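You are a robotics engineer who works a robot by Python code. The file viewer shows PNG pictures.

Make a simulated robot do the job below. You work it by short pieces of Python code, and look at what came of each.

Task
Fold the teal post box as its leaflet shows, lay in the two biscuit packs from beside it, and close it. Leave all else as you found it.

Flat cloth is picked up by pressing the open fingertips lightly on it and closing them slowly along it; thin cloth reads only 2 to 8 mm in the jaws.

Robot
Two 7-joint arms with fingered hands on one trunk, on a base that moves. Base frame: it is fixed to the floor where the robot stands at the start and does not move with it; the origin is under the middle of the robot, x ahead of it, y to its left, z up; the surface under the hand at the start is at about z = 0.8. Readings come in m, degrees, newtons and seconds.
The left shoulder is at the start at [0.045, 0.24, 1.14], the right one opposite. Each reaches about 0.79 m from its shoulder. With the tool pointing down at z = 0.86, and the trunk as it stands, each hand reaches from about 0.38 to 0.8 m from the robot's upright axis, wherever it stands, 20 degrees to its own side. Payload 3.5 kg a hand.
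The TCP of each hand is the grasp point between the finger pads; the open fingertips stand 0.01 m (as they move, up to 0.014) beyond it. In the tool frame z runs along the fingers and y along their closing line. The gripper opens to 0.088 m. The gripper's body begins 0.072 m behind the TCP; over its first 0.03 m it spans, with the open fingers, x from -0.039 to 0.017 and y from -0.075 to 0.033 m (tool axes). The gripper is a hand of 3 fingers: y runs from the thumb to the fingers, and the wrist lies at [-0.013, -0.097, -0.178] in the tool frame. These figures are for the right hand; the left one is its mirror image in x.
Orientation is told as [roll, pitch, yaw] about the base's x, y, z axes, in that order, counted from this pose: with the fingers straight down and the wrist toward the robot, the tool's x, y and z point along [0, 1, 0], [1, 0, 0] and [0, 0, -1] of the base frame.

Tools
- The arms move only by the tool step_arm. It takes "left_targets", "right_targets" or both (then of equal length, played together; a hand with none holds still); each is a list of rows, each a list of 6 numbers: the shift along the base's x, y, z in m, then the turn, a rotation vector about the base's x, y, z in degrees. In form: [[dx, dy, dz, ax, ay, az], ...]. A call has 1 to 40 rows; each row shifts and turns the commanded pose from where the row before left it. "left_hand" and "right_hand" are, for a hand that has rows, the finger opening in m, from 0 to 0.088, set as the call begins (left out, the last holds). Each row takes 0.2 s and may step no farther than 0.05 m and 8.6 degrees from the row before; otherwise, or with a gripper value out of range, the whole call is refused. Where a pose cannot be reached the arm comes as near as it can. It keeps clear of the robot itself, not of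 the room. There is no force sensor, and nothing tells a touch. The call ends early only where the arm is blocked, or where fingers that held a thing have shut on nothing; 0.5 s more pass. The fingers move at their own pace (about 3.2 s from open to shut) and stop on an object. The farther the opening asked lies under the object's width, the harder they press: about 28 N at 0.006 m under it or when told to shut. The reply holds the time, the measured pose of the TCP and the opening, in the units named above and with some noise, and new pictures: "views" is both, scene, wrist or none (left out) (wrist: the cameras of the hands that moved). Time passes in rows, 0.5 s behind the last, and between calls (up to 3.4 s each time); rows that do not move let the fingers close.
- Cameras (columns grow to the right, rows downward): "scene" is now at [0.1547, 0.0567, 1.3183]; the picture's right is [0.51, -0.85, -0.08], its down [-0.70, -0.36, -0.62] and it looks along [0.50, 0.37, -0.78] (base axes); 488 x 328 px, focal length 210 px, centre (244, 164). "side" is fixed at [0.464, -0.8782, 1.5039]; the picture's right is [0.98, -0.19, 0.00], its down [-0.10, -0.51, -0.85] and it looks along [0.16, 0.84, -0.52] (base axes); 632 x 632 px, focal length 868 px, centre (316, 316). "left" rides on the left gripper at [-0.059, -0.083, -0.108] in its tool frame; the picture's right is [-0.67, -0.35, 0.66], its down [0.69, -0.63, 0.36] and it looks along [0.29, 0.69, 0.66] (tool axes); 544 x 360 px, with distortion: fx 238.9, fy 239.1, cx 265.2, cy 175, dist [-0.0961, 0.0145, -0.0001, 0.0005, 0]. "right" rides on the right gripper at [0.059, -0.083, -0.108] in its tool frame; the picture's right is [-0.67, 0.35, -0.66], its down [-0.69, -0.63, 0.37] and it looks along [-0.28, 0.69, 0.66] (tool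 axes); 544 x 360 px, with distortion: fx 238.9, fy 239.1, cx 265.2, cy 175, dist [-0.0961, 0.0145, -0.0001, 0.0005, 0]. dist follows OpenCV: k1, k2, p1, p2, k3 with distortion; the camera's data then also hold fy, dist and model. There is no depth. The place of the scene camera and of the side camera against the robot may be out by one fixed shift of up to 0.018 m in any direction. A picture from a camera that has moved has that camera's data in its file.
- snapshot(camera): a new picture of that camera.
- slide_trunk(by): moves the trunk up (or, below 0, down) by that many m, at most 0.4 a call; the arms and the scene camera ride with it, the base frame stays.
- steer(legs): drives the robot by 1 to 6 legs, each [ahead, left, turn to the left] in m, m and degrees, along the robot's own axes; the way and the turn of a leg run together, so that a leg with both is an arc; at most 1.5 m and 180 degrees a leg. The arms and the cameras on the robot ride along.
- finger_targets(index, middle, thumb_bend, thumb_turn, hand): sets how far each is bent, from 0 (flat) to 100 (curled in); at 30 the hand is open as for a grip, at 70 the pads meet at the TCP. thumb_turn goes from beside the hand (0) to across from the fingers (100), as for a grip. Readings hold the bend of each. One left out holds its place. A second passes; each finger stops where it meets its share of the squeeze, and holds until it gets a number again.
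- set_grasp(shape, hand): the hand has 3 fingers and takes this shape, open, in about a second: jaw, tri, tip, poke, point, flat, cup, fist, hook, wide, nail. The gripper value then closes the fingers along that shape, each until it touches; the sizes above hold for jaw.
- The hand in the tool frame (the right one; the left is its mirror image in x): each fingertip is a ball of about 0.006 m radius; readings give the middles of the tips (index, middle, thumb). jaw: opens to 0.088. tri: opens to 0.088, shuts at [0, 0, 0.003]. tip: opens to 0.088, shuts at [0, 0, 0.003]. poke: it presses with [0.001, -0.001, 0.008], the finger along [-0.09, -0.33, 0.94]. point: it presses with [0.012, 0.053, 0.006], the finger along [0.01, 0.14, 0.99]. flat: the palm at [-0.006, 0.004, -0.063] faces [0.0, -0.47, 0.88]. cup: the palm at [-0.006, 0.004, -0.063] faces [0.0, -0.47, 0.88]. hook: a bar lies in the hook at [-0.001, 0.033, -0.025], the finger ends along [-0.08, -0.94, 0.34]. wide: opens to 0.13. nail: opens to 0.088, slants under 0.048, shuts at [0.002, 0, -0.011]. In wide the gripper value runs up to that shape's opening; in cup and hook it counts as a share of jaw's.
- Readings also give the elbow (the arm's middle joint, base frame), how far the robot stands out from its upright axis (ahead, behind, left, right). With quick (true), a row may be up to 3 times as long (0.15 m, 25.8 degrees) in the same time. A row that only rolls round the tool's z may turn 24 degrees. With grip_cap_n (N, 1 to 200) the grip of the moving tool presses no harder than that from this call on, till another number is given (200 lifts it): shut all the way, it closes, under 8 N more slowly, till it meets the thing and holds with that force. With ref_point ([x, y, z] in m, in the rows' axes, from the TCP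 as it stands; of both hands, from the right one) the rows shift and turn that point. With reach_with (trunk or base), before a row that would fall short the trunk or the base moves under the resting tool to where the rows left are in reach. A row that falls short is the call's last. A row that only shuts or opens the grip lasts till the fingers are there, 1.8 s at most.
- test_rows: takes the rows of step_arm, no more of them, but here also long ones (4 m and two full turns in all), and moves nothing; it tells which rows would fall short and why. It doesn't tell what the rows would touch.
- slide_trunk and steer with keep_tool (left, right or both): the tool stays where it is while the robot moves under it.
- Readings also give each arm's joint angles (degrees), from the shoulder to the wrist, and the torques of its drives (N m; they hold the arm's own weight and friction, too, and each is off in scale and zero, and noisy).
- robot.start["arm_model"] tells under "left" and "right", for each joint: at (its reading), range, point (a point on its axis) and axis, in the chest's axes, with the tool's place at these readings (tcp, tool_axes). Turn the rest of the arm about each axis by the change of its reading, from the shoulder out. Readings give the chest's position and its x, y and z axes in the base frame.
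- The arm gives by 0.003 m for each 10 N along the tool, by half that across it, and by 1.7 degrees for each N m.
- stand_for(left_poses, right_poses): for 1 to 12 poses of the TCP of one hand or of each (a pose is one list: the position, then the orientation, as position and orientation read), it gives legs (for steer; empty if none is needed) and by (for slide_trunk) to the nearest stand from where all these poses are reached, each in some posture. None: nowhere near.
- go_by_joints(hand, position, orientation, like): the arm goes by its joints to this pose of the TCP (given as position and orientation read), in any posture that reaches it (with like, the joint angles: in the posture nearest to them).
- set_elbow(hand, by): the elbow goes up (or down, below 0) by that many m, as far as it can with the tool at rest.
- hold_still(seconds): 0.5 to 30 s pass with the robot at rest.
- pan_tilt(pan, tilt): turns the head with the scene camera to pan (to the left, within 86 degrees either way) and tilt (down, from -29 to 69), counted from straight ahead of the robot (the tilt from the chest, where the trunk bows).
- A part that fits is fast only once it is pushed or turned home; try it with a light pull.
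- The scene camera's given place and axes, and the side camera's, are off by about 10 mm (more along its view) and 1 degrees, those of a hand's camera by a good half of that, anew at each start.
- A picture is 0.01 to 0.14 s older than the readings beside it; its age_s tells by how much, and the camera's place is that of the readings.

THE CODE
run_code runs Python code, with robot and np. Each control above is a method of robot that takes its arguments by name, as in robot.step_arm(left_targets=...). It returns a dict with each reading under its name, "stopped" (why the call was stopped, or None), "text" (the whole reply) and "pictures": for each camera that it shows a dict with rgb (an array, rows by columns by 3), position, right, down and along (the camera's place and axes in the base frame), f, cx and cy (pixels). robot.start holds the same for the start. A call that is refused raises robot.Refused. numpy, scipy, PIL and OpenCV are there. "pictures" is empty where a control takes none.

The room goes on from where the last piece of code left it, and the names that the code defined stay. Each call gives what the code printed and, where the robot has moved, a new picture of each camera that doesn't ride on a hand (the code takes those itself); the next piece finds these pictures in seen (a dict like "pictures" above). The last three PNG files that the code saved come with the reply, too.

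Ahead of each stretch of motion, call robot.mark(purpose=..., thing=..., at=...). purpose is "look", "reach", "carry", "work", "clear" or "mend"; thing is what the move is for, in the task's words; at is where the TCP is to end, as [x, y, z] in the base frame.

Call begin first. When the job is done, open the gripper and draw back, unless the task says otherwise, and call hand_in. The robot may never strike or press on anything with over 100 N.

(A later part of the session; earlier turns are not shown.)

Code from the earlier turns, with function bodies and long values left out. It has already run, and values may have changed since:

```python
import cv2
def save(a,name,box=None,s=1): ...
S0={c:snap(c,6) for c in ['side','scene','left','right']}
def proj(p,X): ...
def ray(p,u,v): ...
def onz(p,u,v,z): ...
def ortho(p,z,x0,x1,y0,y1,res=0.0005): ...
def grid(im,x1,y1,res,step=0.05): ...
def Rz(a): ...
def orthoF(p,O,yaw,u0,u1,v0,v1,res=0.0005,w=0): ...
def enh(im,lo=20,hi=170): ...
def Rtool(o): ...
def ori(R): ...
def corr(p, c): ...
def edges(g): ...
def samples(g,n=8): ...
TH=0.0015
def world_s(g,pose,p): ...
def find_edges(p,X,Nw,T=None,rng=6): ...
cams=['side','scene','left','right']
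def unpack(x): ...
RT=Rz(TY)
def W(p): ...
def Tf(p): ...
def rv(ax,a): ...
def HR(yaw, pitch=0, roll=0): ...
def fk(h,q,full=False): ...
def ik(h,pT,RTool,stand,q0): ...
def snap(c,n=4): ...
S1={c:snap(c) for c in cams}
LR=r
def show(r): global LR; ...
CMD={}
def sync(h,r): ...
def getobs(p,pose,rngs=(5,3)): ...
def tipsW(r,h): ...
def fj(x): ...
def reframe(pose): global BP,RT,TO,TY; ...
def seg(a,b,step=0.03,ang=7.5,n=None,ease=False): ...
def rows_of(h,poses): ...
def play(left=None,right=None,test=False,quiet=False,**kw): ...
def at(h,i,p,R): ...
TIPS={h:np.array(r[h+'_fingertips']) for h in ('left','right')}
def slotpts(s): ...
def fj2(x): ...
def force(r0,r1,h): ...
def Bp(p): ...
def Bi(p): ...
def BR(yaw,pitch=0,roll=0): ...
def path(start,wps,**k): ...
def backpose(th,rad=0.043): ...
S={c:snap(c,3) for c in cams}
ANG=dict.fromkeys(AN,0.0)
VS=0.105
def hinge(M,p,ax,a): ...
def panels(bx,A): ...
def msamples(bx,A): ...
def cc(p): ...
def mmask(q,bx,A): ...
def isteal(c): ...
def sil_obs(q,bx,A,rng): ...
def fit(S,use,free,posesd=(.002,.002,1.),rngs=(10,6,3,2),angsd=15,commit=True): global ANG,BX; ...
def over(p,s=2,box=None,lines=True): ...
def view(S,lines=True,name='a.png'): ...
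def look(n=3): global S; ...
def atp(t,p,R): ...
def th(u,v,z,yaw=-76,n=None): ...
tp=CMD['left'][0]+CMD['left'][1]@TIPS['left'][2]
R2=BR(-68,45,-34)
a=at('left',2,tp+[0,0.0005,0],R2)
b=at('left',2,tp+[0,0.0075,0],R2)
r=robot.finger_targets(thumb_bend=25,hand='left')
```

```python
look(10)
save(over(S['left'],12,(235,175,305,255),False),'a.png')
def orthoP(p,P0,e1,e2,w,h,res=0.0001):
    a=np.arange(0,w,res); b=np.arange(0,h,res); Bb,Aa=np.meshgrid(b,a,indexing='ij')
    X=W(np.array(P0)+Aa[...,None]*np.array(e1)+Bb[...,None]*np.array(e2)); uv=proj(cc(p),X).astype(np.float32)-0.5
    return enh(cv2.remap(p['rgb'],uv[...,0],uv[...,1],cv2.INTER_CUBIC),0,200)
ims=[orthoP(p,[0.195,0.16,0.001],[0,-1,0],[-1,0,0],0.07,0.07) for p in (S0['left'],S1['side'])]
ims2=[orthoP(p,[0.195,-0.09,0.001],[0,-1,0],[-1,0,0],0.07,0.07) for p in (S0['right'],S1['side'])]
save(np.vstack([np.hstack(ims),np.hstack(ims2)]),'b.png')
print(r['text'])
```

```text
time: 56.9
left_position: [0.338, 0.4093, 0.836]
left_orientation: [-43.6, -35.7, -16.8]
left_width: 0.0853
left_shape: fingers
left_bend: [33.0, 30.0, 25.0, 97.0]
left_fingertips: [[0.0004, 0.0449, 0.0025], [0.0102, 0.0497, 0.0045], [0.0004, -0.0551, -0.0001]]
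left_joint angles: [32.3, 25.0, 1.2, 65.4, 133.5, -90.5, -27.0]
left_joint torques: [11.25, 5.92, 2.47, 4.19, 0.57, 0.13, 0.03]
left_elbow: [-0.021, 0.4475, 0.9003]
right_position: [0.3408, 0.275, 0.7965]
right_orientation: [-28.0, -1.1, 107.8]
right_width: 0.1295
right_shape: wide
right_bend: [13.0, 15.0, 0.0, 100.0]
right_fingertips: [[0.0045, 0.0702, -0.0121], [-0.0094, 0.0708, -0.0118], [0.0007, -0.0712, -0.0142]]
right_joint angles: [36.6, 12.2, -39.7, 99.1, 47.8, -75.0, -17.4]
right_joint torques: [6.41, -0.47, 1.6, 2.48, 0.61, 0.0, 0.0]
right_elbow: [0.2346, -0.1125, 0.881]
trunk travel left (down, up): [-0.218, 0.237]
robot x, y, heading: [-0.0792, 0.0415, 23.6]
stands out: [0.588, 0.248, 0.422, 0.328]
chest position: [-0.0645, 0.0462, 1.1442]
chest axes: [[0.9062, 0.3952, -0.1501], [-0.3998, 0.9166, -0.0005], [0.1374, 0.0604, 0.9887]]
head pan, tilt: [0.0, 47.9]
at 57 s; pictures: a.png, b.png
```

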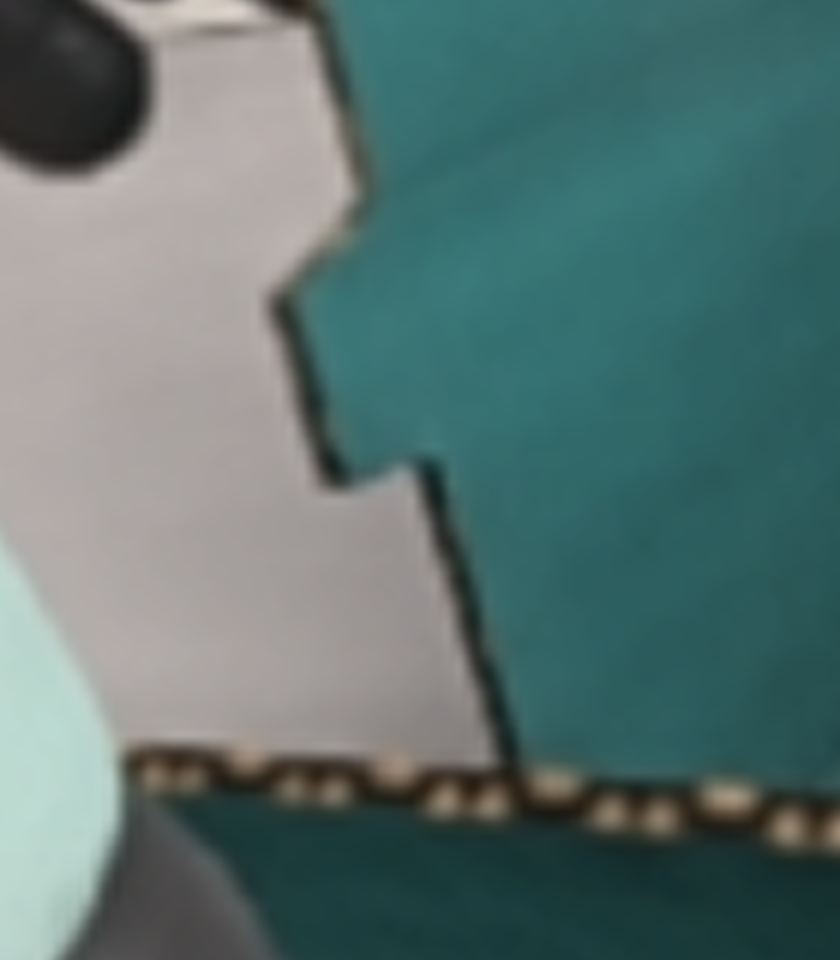

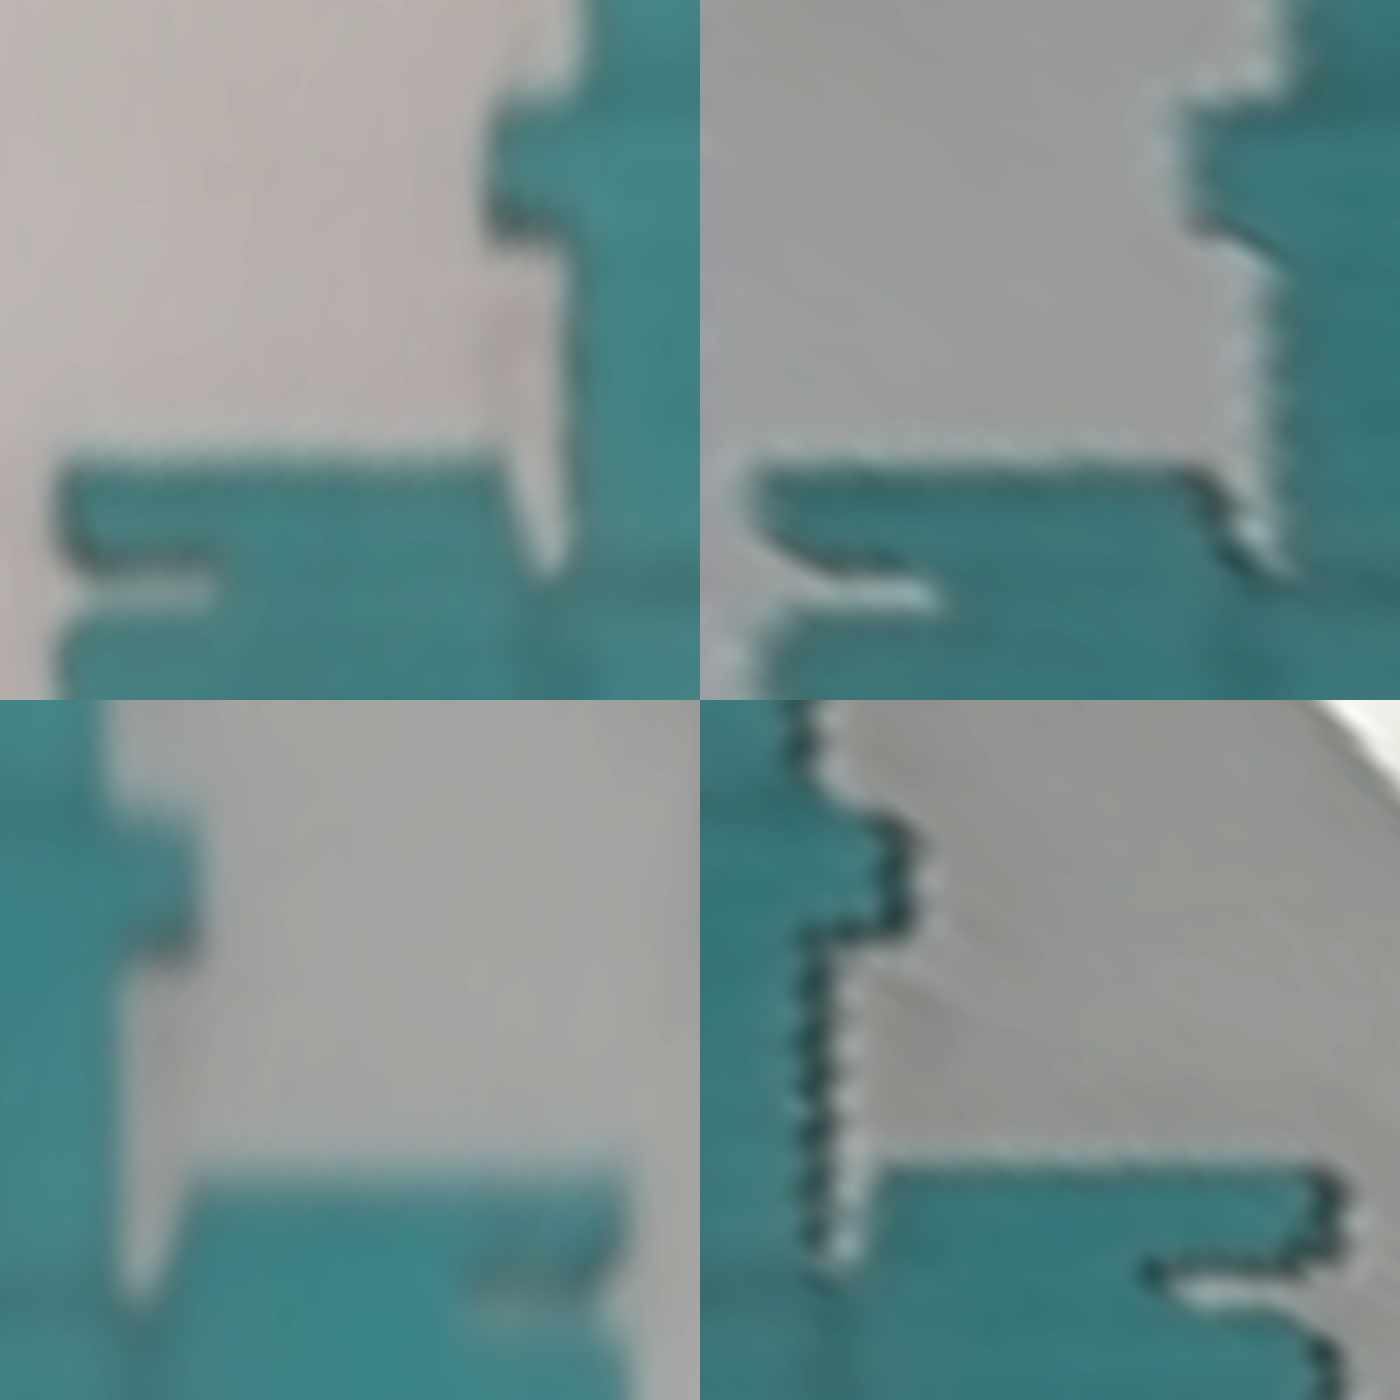

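```python
def tipover(c,r,s,box):
    im=over(S[c],s,None,False); q=cc(S[c])
    for h in ('left','right'):
        for X in tipsW(r,h):
            u=proj(q,X)*s; d=np.linalg.norm(X-q['position'])
            if abs(u).max()<1e4: cv2.circle(im,(int(u[0]),int(u[1])),int(0.006/d*q['f']*s),(255,255,0),1)
    return im[int(box[1]*s):int(box[3]*s),int(box[0]*s):int(box[2]*s)]
save(tipover('left',r,5,(160,110,400,350)),'a.png')
save(tipover('scene',r,10,(120,110,220,190)),'b.png')
save(tipover('side',r,8,(30,200,130,300)),'c.png')
print([S[c]['age_s'] for c in cams])
```

```text
[0.034, 0.042, 0.043, 0.042]
at 57 s; pictures: a.png, b.png, c.png
```

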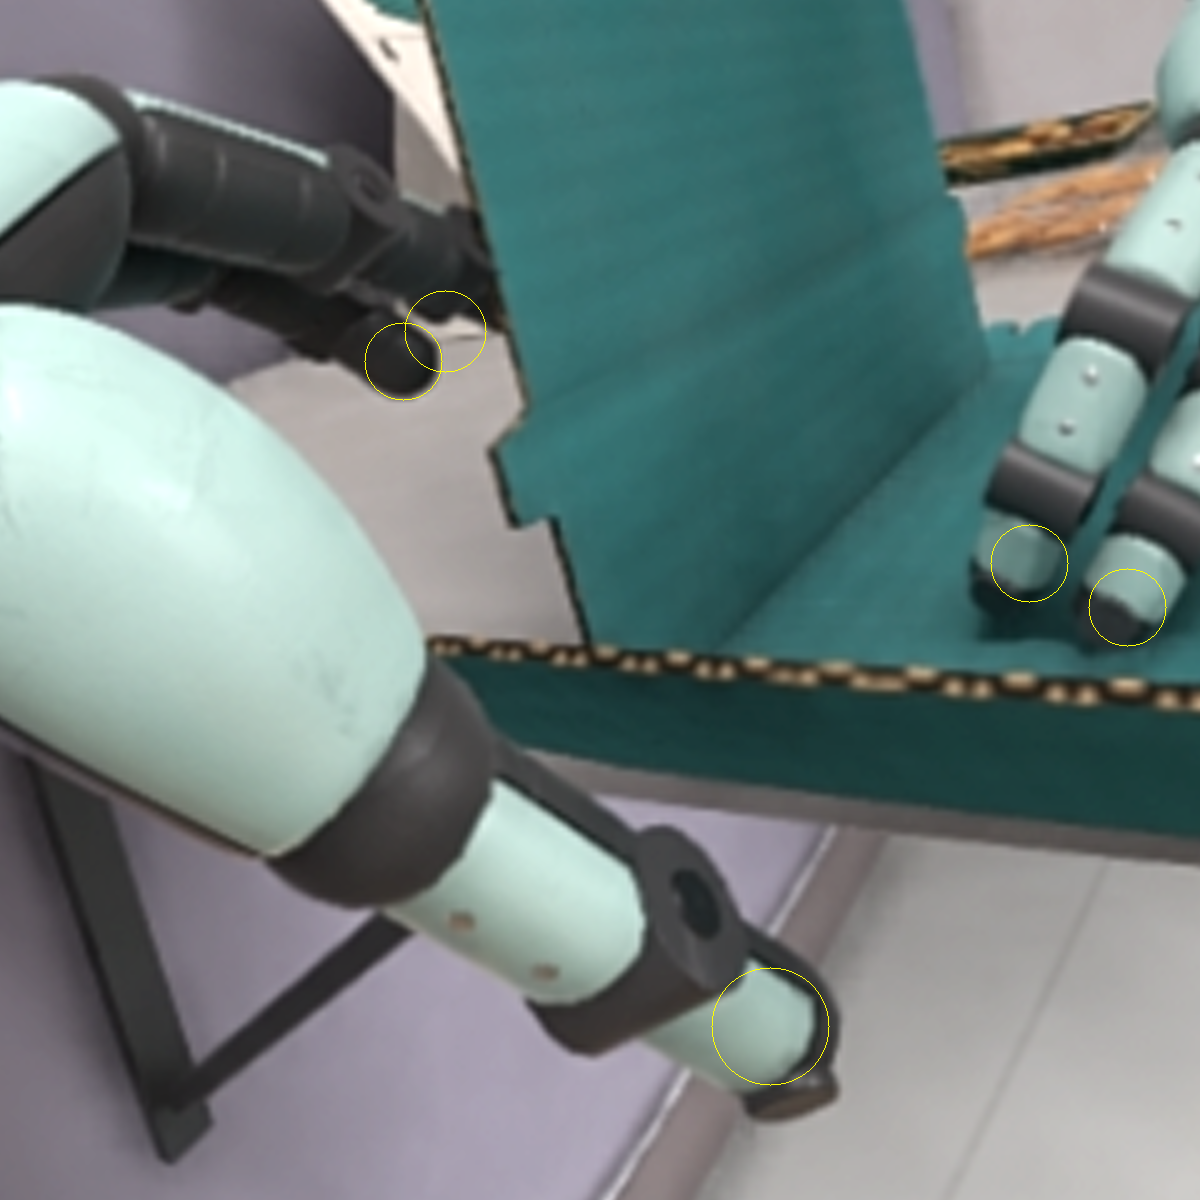

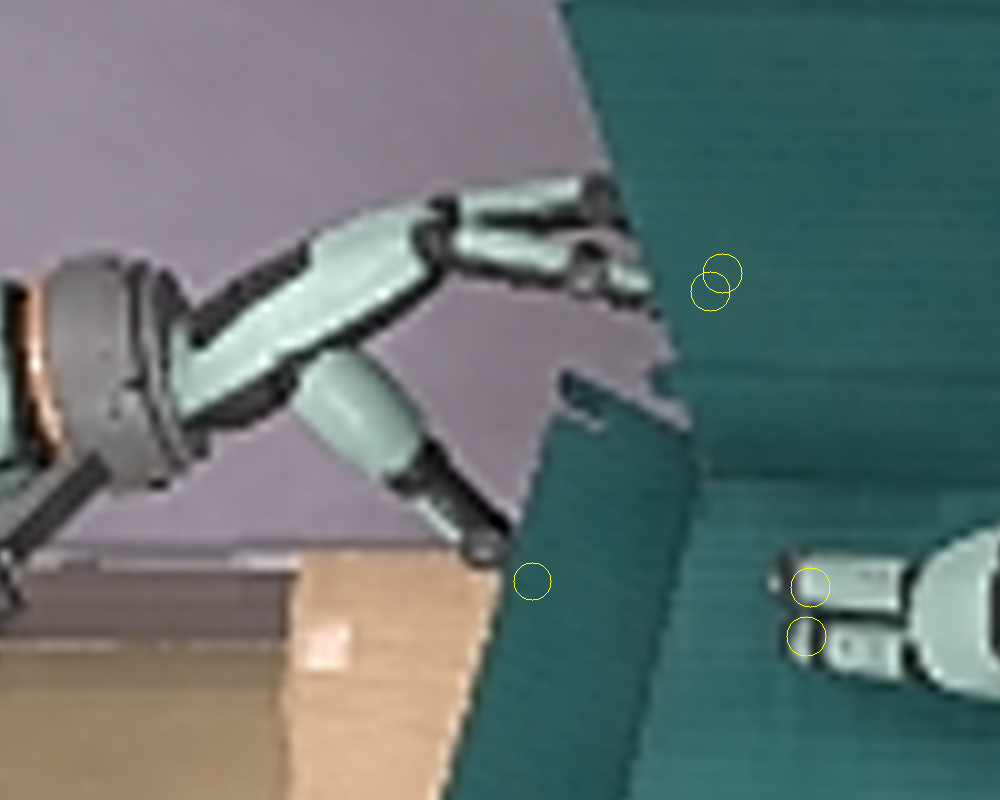

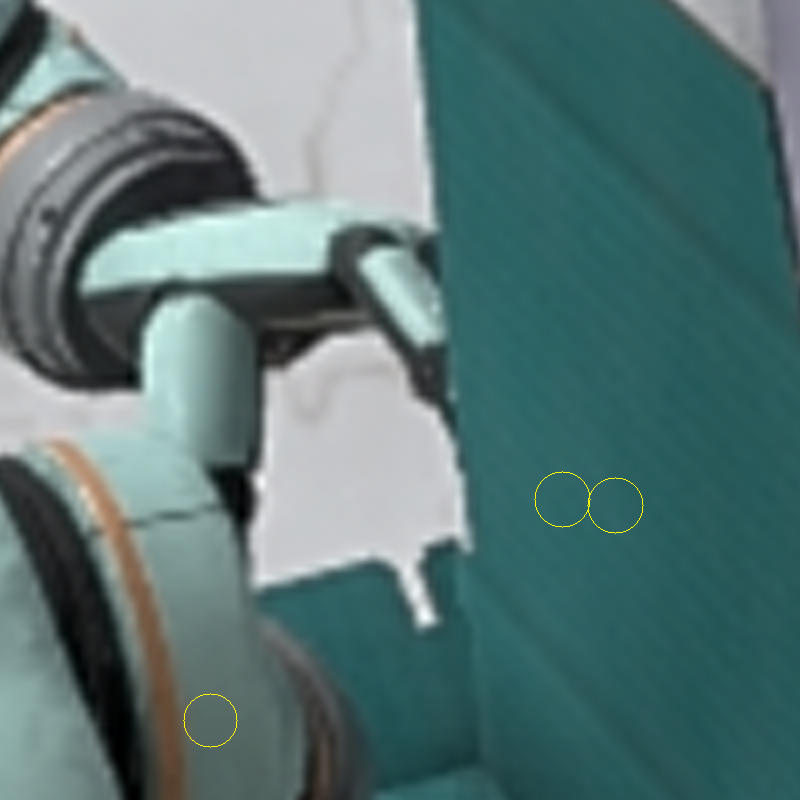

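```python
ims=[]
for d in (0.5,0.53,0.57,0.61):
    r=robot.hold_still(seconds=d); print(r['time'],r['left_bend'],r['left_fingertips'],r['right_fingertips'])
    look(1); fit(S,['scene','side','left'],['back','lid','sL'],rngs=(6,3,2)); ims.append(tipover('left',r,5,(180,120,320,230)))
save(np.vstack([np.hstack(ims[:2]),np.hstack(ims[2:])]),'a.png')
```

```text
57.8 [32.0, 30.0, 26.0, 97.0] [[-0.0003, 0.0483, 0.0025], [0.0102, 0.0497, 0.0045], [0.0004, -0.0551, -0.0001]] [[0.0045, 0.0702, -0.0121], [-0.0094, 0.0708, -0.0118], [0.0007, -0.0712, -0.0142]]
n {'scene': 129, 'side': 78, 'left': 98} rms 0.51 BX [-0.187   0.0918  0.     -1.8514] {'back': '76.7+-0.5', 'lid': '1.8+-0.5', 'sL': '44.3+-1.0'}
58.4 [35.0, 30.0, 26.0, 97.0] [[-0.0109, 0.0432, 0.0043], [0.0085, 0.0502, 0.0043], [0.0004, -0.0551, -0.0001]] [[0.0045, 0.0702, -0.0121], [-0.0094, 0.0708, -0.0118], [0.0007, -0.0712, -0.0142]]
n {'scene': 128, 'side': 38, 'left': 50} rms 0.56 BX [-0.1876  0.0917  0.     -1.8703] {'back': '84.3+-0.8', 'lid': '-9.8+-1.2', 'sL': '42.6+-0.3'}
60.4 [27.0, 29.0, 38.0, 98.0] [[0.0024, 0.0532, 0.0005], [0.0109, 0.0522, 0.0033], [0.0006, -0.0526, -0.0005]] [[0.0052, 0.0708, -0.0116], [-0.0094, 0.0708, -0.0118], [0.0007, -0.0712, -0.0142]]
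n {'scene': 132, 'side': 79, 'left': 100} rms 0.49 BX [-0.187   0.0918  0.     -1.8257] {'back': '75.1+-0.4', 'lid': '1.7+-0.5', 'sL': '45.4+-0.3'}
61.0 [34.0, 30.0, 38.0, 97.0] [[-0.0129, 0.0449, 0.0043], [0.0092, 0.0502, 0.0044], [0.0006, -0.0526, -0.0005]] [[0.0054, 0.0702, -0.0114], [-0.0094, 0.0708, -0.0118], [0.0007, -0.0712, -0.0142]]
n {'scene': 131, 'side': 33, 'left': 105} rms 0.55 BX [-0.1871  0.0916  0.     -1.7594] {'back': '76.3+-0.6', 'lid': '1.5+-0.7', 'sL': '45.3+-0.2'}
at 62 s; pictures: scene, side, a.png
```

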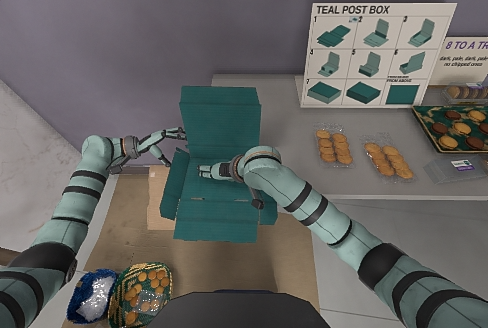

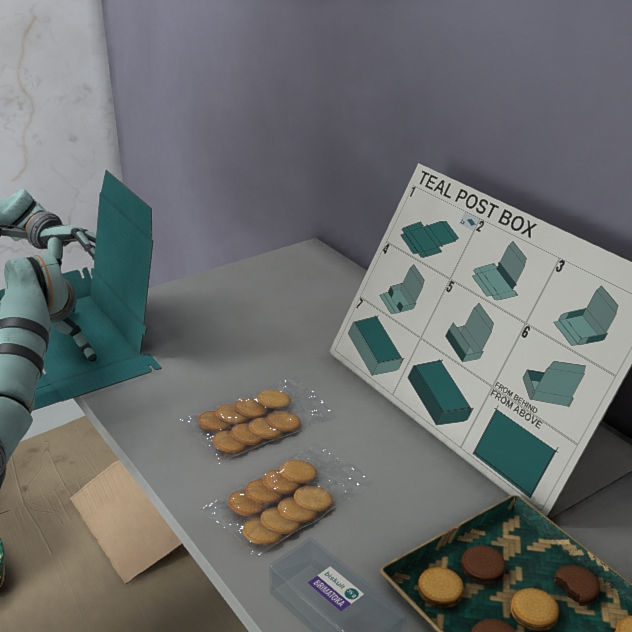

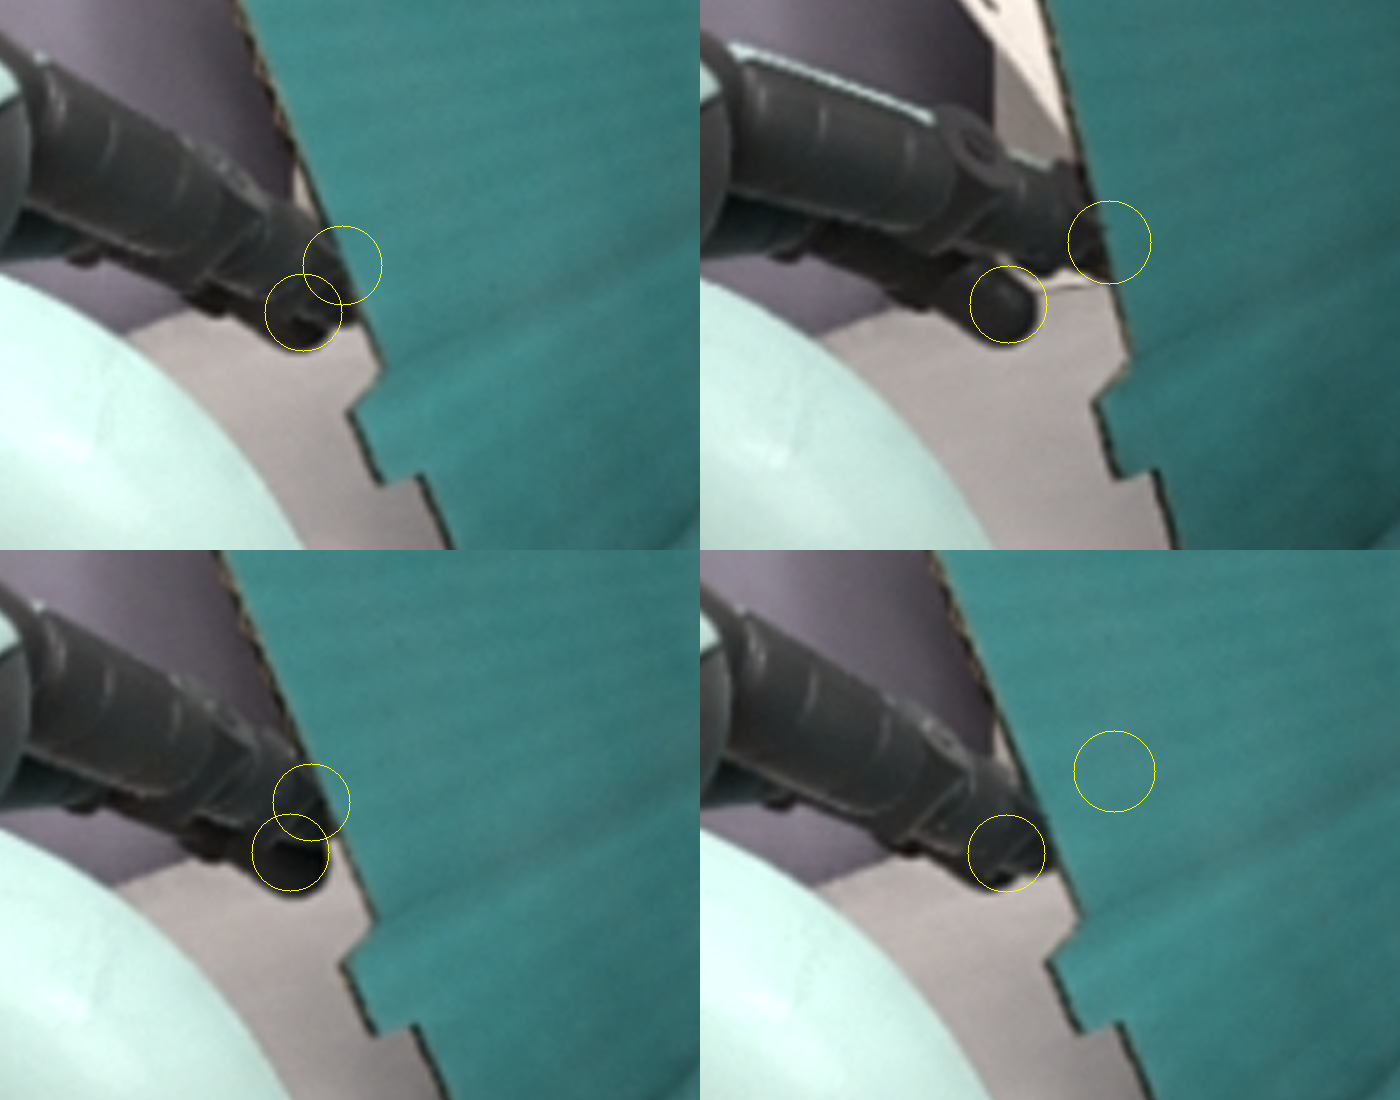

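```python
robot.mark(purpose='mend',thing='back wall of the teal post box',at=W(CMD['left'][0]).tolist())
r=robot.set_grasp(shape='jaw',hand='left'); print(r['time'],r['left_bend'],r['left_fingertips'])
ims=[]
for d in (0.5,0.63,0.77):
    r=robot.hold_still(seconds=d); print(r['time'],r['left_bend'],r['left_fingertips'],r['left_joint torques'])
    look(1); ANG['back']=80; ANG['lid']=1.5; fit(S,['scene','side','left'],['back','lid','sL']); ims.append(tipover('left',r,4,(180,120,320,230)))
save(np.hstack(ims),'a.png')
```

```text
62.5 [29.0, 30.0, 35.0, 97.0] [[-0.0053, 0.0497, 0.002], [0.0092, 0.0502, 0.0044], [0.0002, -0.0498, 0.0017]]
63.0 [32.0, 30.0, 34.0, 97.0] [[-0.0055, 0.0472, 0.0028], [0.0092, 0.0502, 0.0044], [0.0002, -0.0498, 0.0017]] [11.06, 5.68, 2.29, 4.37, 0.56, 0.1, 0.0]
n {'scene': 130, 'side': 77, 'left': 91} rms 0.54 BX [-0.1873  0.0919  0.     -1.8053] {'back': '79.9+-0.6', 'lid': '2.7+-0.7', 'sL': '45.5+-0.3'}
64.2 [29.0, 30.0, 34.0, 97.0] [[-0.0057, 0.0515, 0.0022], [0.0092, 0.0502, 0.0044], [0.0002, -0.0498, 0.0017]] [11.48, 5.46, 2.45, 4.39, 0.71, 0.23, 0.05]
n {'scene': 130, 'side': 78, 'left': 75} rms 0.46 BX [-0.1872  0.0919  0.     -1.791 ] {'back': '79.8+-0.4', 'lid': '1.7+-0.5', 'sL': '44.4+-1.1'}
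65.8 [30.0, 30.0, 34.0, 97.0] [[-0.0052, 0.0485, 0.0019], [0.0092, 0.0502, 0.0044], [0.0002, -0.0498, 0.0017]] [11.55, 5.61, 2.12, 4.05, 0.6, 0.1, 0.02]
n {'scene': 128, 'side': 77, 'left': 95} rms 0.49 BX [-0.1871  0.092   0.     -1.7959] {'back': '80.1+-0.5', 'lid': '1.9+-0.5', 'sL': '44.6+-1.0'}
at 66 s; pictures: scene, side, a.png
```

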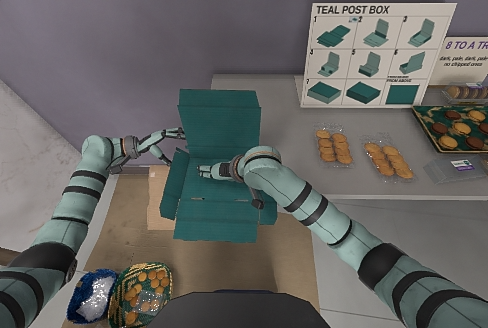

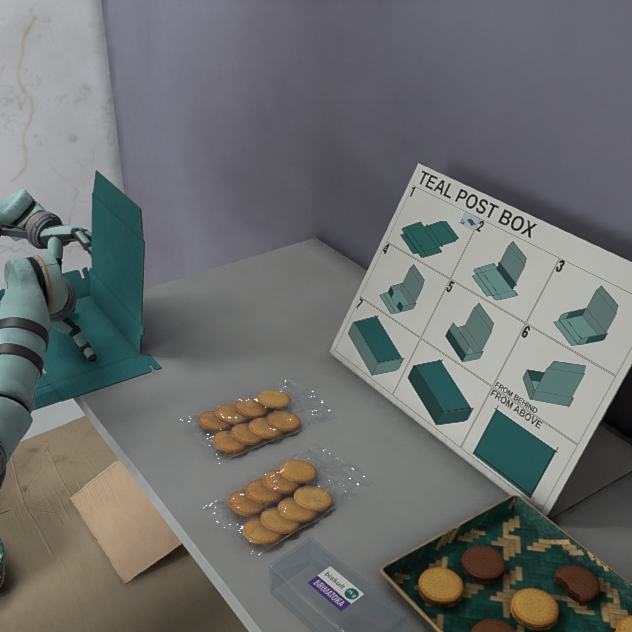

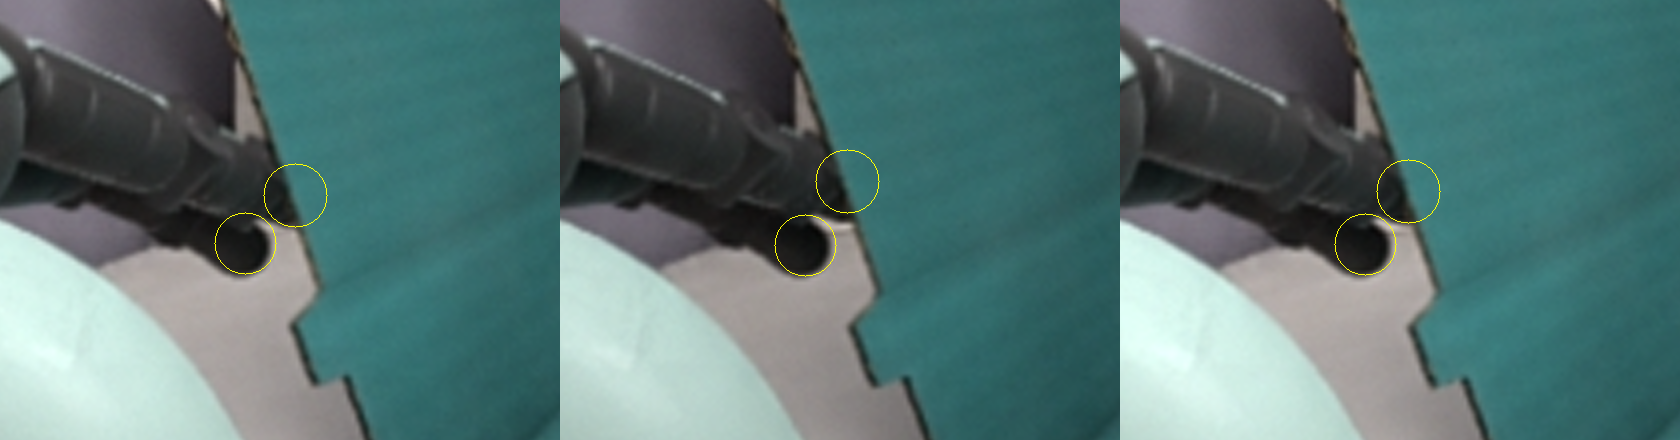

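```python
JAW={'right':np.array([[0.0047,0.049,0.002],[-0.009,0.05,0.003],[0,-0.05,0.001]])}; JAW['left']=JAW['right']*[-1,1,1]
WIDE={'right':np.array([[0.0051,0.0705,-0.0118],[-0.0094,0.0708,-0.0118],[-0.0002,-0.0712,-0.014]])}; WIDE['left']=WIDE['right']*[-1,1,1]
TIPS['left']=JAW['left']
def sidept(s,phi,u,rho=0.036,off=0.008):
    t=np.radians(phi); return np.array([u,s*(VS+rho*np.cos(t)+off*np.sin(t)),TH/2+rho*np.sin(t)-off*np.cos(t)])
LS=BR(-80,35,0)
pl=path(CMD['left'],[at('left',0,Bp([0.163,0.108,0.058]),CMD['left'][1])+(3,),at('left',0,Bp([0.15,0.135,0.066]),BR(-68,44,-28))+(2,),at('left',0,Bp([0.10,0.162,0.055]),BR(-75,40,-12))+(3,),at('left',0,Bp([0.06,0.155,0.022]),LS)+(3,)])
t=play(pl,test=True)
if t['text'].startswith('every'):
    robot.mark(purpose='reach',thing='left side wall of the teal post box',at=W(pl[-1][0]).tolist())
    r=play(pl)
    look(); ANG['back']=48; fit(S,['scene','side','left'],['back','lid','flap','sL'],rngs=(20,14,10,6,3,2)); view(S)
```

```text
11 rows: every row is in reach
left fingertips at the last pose, as now bent (base frame): [[0.261, 0.42, 0.821], [0.274, 0.425, 0.82], [0.222, 0.492, 0.765]]
t 66.7 stopped stopped in row 1 (left hand): the held thing left the tool; the commanded pose is now the measured one
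left [-0.0538  0.2089  0.0343] [-43.6 -35.7 -40.1]  err(mm) [ 69.7 -77.7  38.8] rot [-17.7  30.6  15.1] w 0.0826 bend [30.0, 30.0, 34.0, 97.0]
   q [32.7, 25.2, 1.3, 64.3, 133.9, -91.1, -27.3] tq [11.17, 5.93, 2.43, 4.59, 0.57, 0.32, 0.05]
   tips [[-0.028, 0.1804, 0.0644], [-0.0161, 0.1818, 0.0559], [-0.0848, 0.2337, 0.0042]]
right [-0.1052  0.081  -0.0005] [-28.1  -1.1  84.6]  err(mm) [ 0.4 -0.1  5.3] rot [-0.1 -0.1 -0.1] w 0.1295 bend [14.0, 15.0, 0.0, 100.0]
   q [36.7, 12.3, -39.7, 99.5, 48.1, -75.3, -17.3] tq [8.34, -0.71, 2.81, 3.38, 0.33, 0.22, 0.02]
   tips [[-0.1099, 0.1503, 0.0095], [-0.0958, 0.1509, 0.0157], [-0.1196, 0.0105, 0.0086]]
time: 66.7
left_position: [0.3379, 0.4133, 0.8326]
left_orientation: [-43.6, -35.7, -16.8]
left_width: 0.0826
left_shape: jaw
left_bend: [30.0, 30.0, 34.0, 97.0]
left_fingertips: [[-0.0052, 0.0485, 0.0019], [0.0092, 0.0502, 0.0044], [0.0002, -0.0498, 0.0017]]
left_joint angles: [32.7, 25.2, 1.3, 64.3, 133.9, -91.1, -27.3]
left_joint torques: [11.17, 5.93, 2.43, 4.59, 0.57, 0.32, 0.05]
left_elbow: [-0.0218, 0.4467, 0.8998]
right_position: [0.3414, 0.2755, 0.7978]
right_orientation: [-28.1, -1.1, 107.9]
right_width: 0.1295
right_shape: wide
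right_bend: [14.0, 15.0, 0.0, 100.0]
right_fingertips: [[0.0059, 0.0687, -0.0129], [-0.0094, 0.0708, -0.0118], [0.0019, -0.0713, -0.0128]]
right_joint angles: [36.7, 12.3, -39.7, 99.5, 48.1, -75.3, -17.3]
right_joint torques: [8.34, -0.71, 2.81, 3.38, 0.33, 0.22, 0.02]
right_elbow: [0.2344, -0.1124, 0.8825]
left joints allow a turn about the tool's z of: [40.0, -180.0]
trunk travel left (down, up): [-0.218, 0.236]
robot x, y, heading: [-0.0792, 0.0415, 23.6]
stands out: [0.589, 0.248, 0.425, 0.328]
chest position: [-0.0632, 0.0465, 1.1443]
chest axes: [[0.9061, 0.3952, -0.1508], [-0.3999, 0.9166, -0.0007], [0.138, 0.061, 0.9886]]
head pan, tilt: [0.0, 47.9]
stopped in row 1 (left hand): the held thing left the tool; the commanded pose is now the measured one
n {'scene': 131, 'side': 78, 'left': 84} rms 0.47 BX [-0.1867  0.0921  0.     -1.729 ] {'back': '77.1+-0.5', 'lid': '1.9+-0.5', 'flap': '0.0+-0.5', 'sL': '45.1+-0.5'}
at 67 s; pictures: scene, side, a.png
```

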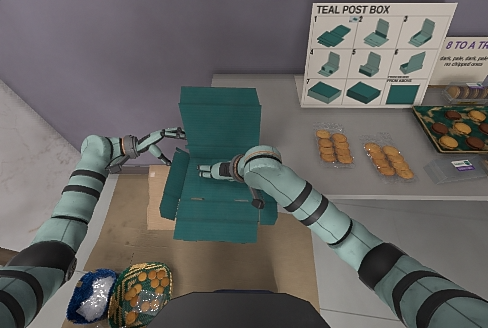

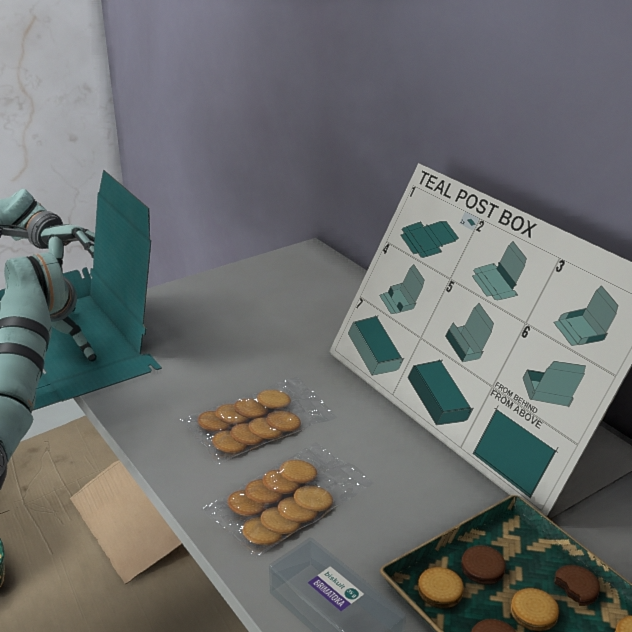

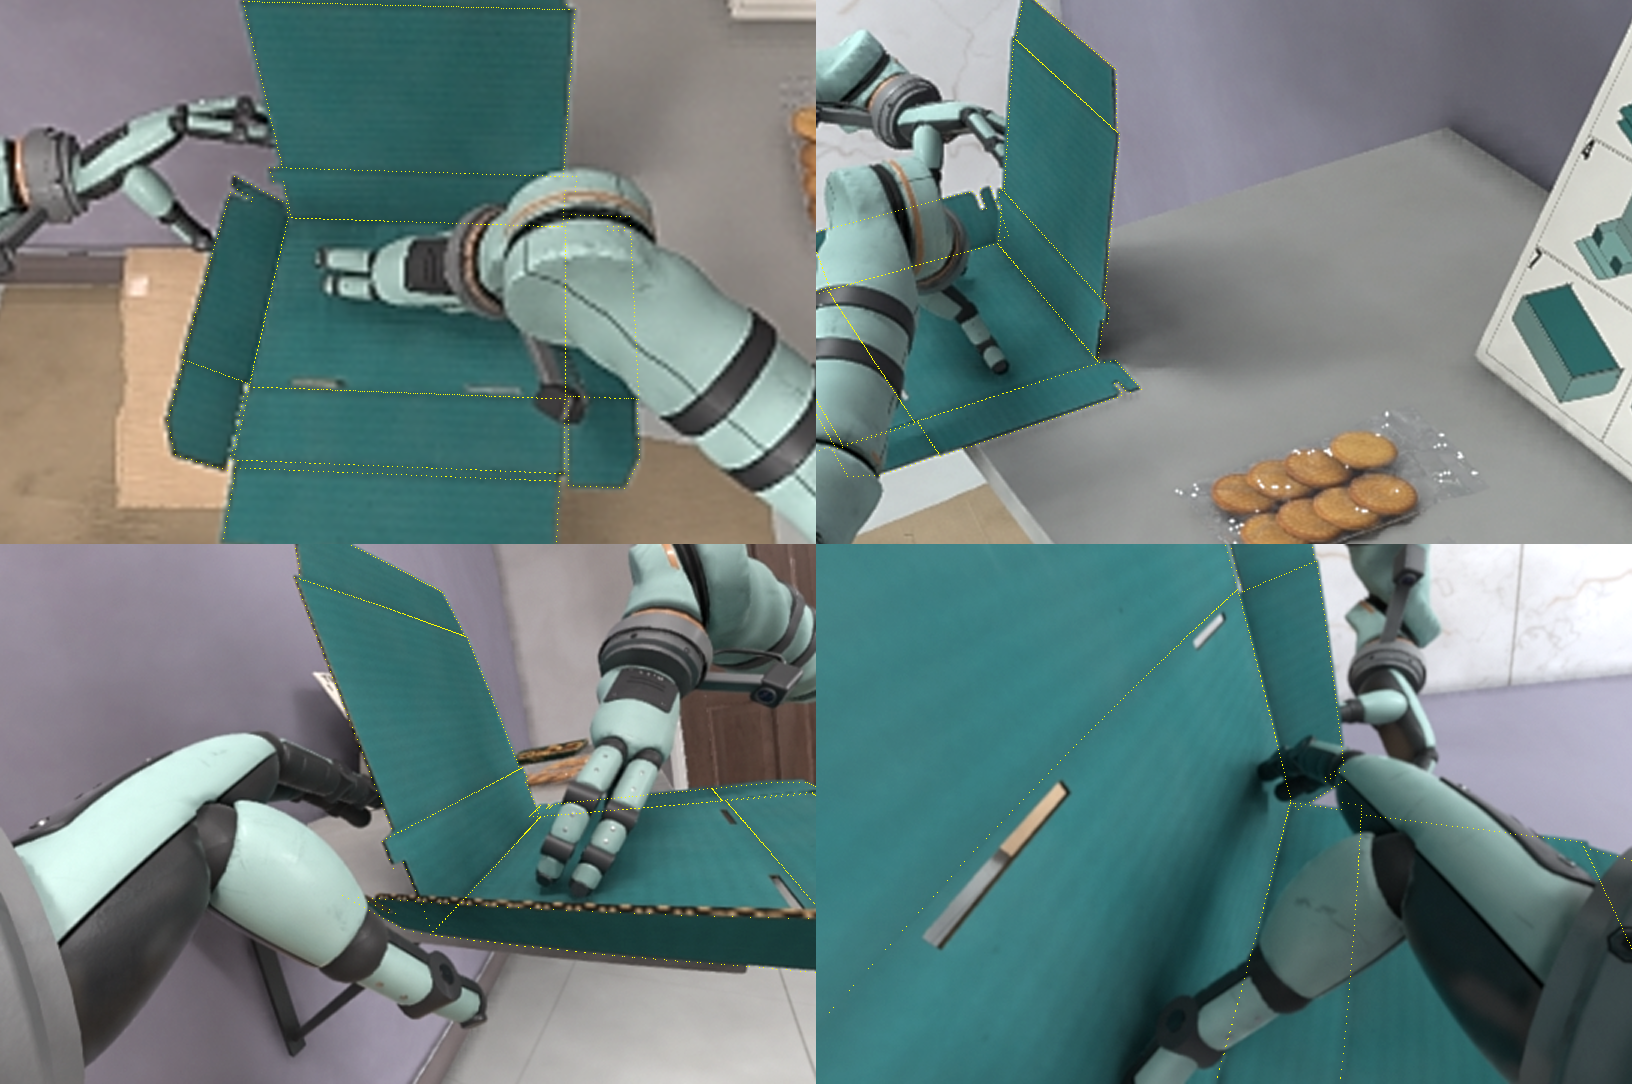

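```python
def play(left=None,right=None,test=False,**kw):
    n=max(len(left or []),len(right or [])); a={}; P_={}
    for h,l in (('left',left),('right',right)):
        if l: P_[h]=list(l)+[l[-1]]*(n-len(l)); a[h+'_targets']=rows_of(h,P_[h])
    t=robot.test_rows(**a)
    if test or not t['text'].startswith('every'):
        print(n,'rows:',t['text'].split('\n')[0])
        if test: return t
        raise RuntimeError('not in reach')
    r=robot.step_arm(**a,**kw)
    for h in P_: CMD[h]=(np.array(P_[h][-1][0],float),P_[h][-1][1])
    show(r)
    if r['stopped']:
        sync('left',r); sync('right',r); raise RuntimeError('stopped')
    return r
def show(r):
    global LR; LR=r
    print('t',r['time'],'stopped',r['stopped'],[l for l in r['text'].split('\n') if ':' not in l or 'click' in l or 'hear' in l or 'sound' in l])
    for h in ('left','right'):
        R=RT.T@Rtool(r[h+'_orientation']); p=Tf(r[h+'_position'])
        print(' ',h,'err',((p-CMD[h][0])*1000).round(1),'w',r[h+'_width'],'q',np.round(r[h+'_joint angles']).astype(int),'tq',r[h+'_joint torques'])
        print('    tips(box mm)',(Bi(p+np.array(r[h+'_fingertips'])@R.T)*1000).round(1).tolist())
sync('left',r); CMD['right']=(np.array([-0.1055,0.0808,-0.0016]),CMD['right'][1])
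pl=path(CMD['left'],[at('left',0,Bp([0.163,0.108,0.058]),CMD['left'][1])+(2,),at('left',0,Bp([0.15,0.135,0.066]),BR(-68,44,-28))+(2,),at('left',0,Bp([0.10,0.162,0.055]),BR(-75,40,-12))+(3,),at('left',0,Bp([0.06,0.155,0.022]),LS)+(3,)])
r=play(pl,[(CMD['right'][0]+[0,0,-0.0015],CMD['right'][1])],left_hand=0.088)
look(); ANG['back']=48; fit(S,['scene','side','left'],['back','lid','flap','sL'],rngs=(20,14,10,6,3,2))
```

```text
t 69.9 stopped None []
  left err [ 1.8 -2.7  1.1] w 0.0826 q [  23   31    6   75  135 -109  -52] tq [9.66, 6.65, 2.84, 3.85, 0.6, 0.37, 0.06]
    tips(box mm) [[61.5, 151.9, 23.9], [75.9, 152.5, 22.0], [52.8, 233.0, -33.5]]
  right err [ 0.  -0.6  1.2] w 0.1294 q [ 37  12 -40  99  48 -75 -17] tq [7.56, -0.78, 3.18, 3.68, 0.34, 0.26, 0.06]
    tips(box mm) [[76.0, 61.5, 8.8], [88.7, 60.9, 14.0], [70.1, -80.2, 8.0]]
n {'scene': 136, 'side': 84, 'left': 41} rms 0.57 BX [-0.186   0.0933  0.     -1.8301] {'back': '42.0+-0.7', 'lid': '0.9+-0.9', 'flap': '-0.1+-1.1', 'sL': '43.5+-0.4'}
at 70 s; pictures: scene, side
```

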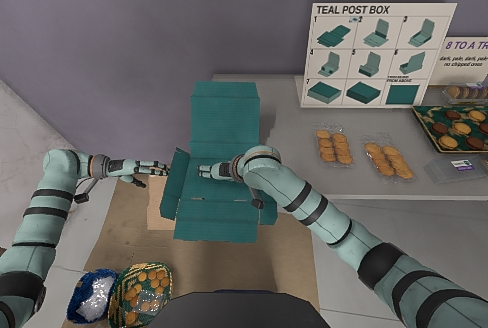

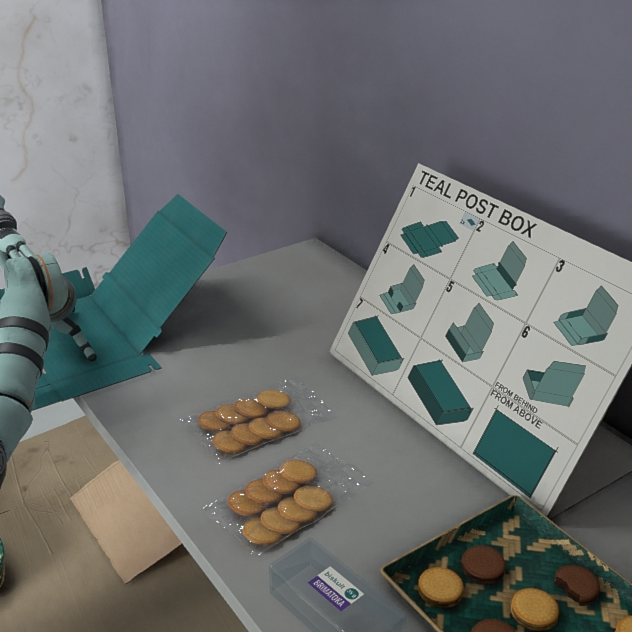

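```python
TIPS['right']=WIDE['right']
tp=CMD['right'][0]+CMD['right'][1]@TIPS['right'][2]; print(tp,Bi(tp))
def rt(R,z,n): return at('right',2,np.r_[tp[:2],z],R)+(n,)
pr=path(CMD['right'],[rt(BR(82,10,-24),0.007,2),rt(BR(58,19,-10),0.0072,4),rt(BR(38,17,0),0.0072,3),rt(BR(38,0.7,0),0.0052,6)])
for p,R in pr[::2]: print(Bi(p+TIPS['right']@R.T).round(3).tolist())
robot.mark(purpose='work',thing='back wall of the teal post box',at=W(pr[-1][0]).tolist())
r=play(right=pr)
look(); ANG['back']=0; fit(S,['scene','side','left'],['back','lid','flap','sL']); view(S)
```

```text
[-0.11852278  0.010254    0.00781552] [ 0.07010357 -0.08084004  0.00781552]
[[0.075, 0.06, 0.016], [0.088, 0.059, 0.022], [0.07, -0.081, 0.007]]
[[0.09, 0.056, 0.032], [0.103, 0.053, 0.037], [0.07, -0.082, 0.006]]
[[0.117, 0.046, 0.044], [0.13, 0.04, 0.048], [0.07, -0.082, 0.006]]
[[0.146, 0.03, 0.049], [0.157, 0.021, 0.051], [0.069, -0.082, 0.007]]
[[0.174, 0.007, 0.047], [0.183, -0.004, 0.047], [0.07, -0.081, 0.007]]
[[0.176, 0.009, 0.033], [0.185, -0.003, 0.033], [0.07, -0.081, 0.007]]
[[0.178, 0.01, 0.019], [0.187, -0.001, 0.019], [0.07, -0.081, 0.006]]
[[0.179, 0.011, 0.005], [0.188, -0.001, 0.005], [0.07, -0.081, 0.005]]
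t 73.1 stopped None []
  left err [-0.4 -1.6  2.8] w 0.0826 q [  23   31    6   75  136 -109  -52] tq [9.8, 6.58, 2.61, 3.96, 0.65, 0.26, 0.02]
    tips(box mm) [[58.3, 151.7, 25.5], [72.7, 152.4, 23.6], [49.4, 232.9, -31.7]]
  right err [-0.5  0.2  4.4] w 0.1297 q [ 44  12 -36  89  47 -84  39] tq [6.42, -0.34, 1.36, 0.97, 0.47, -0.11, -0.05]
    tips(box mm) [[178.5, 10.2, 10.4], [187.8, -0.6, 9.2], [68.7, -78.1, 8.8]]
n {'scene': 135, 'side': 78, 'left': 43} rms 0.57 BX [-0.1857  0.0949  0.     -2.0815] {'back': '-0.8+-0.5', 'lid': '0.9+-0.7', 'flap': '0.1+-1.0', 'sL': '46.2+-0.4'}
at 73 s; pictures: scene, side, a.png
```

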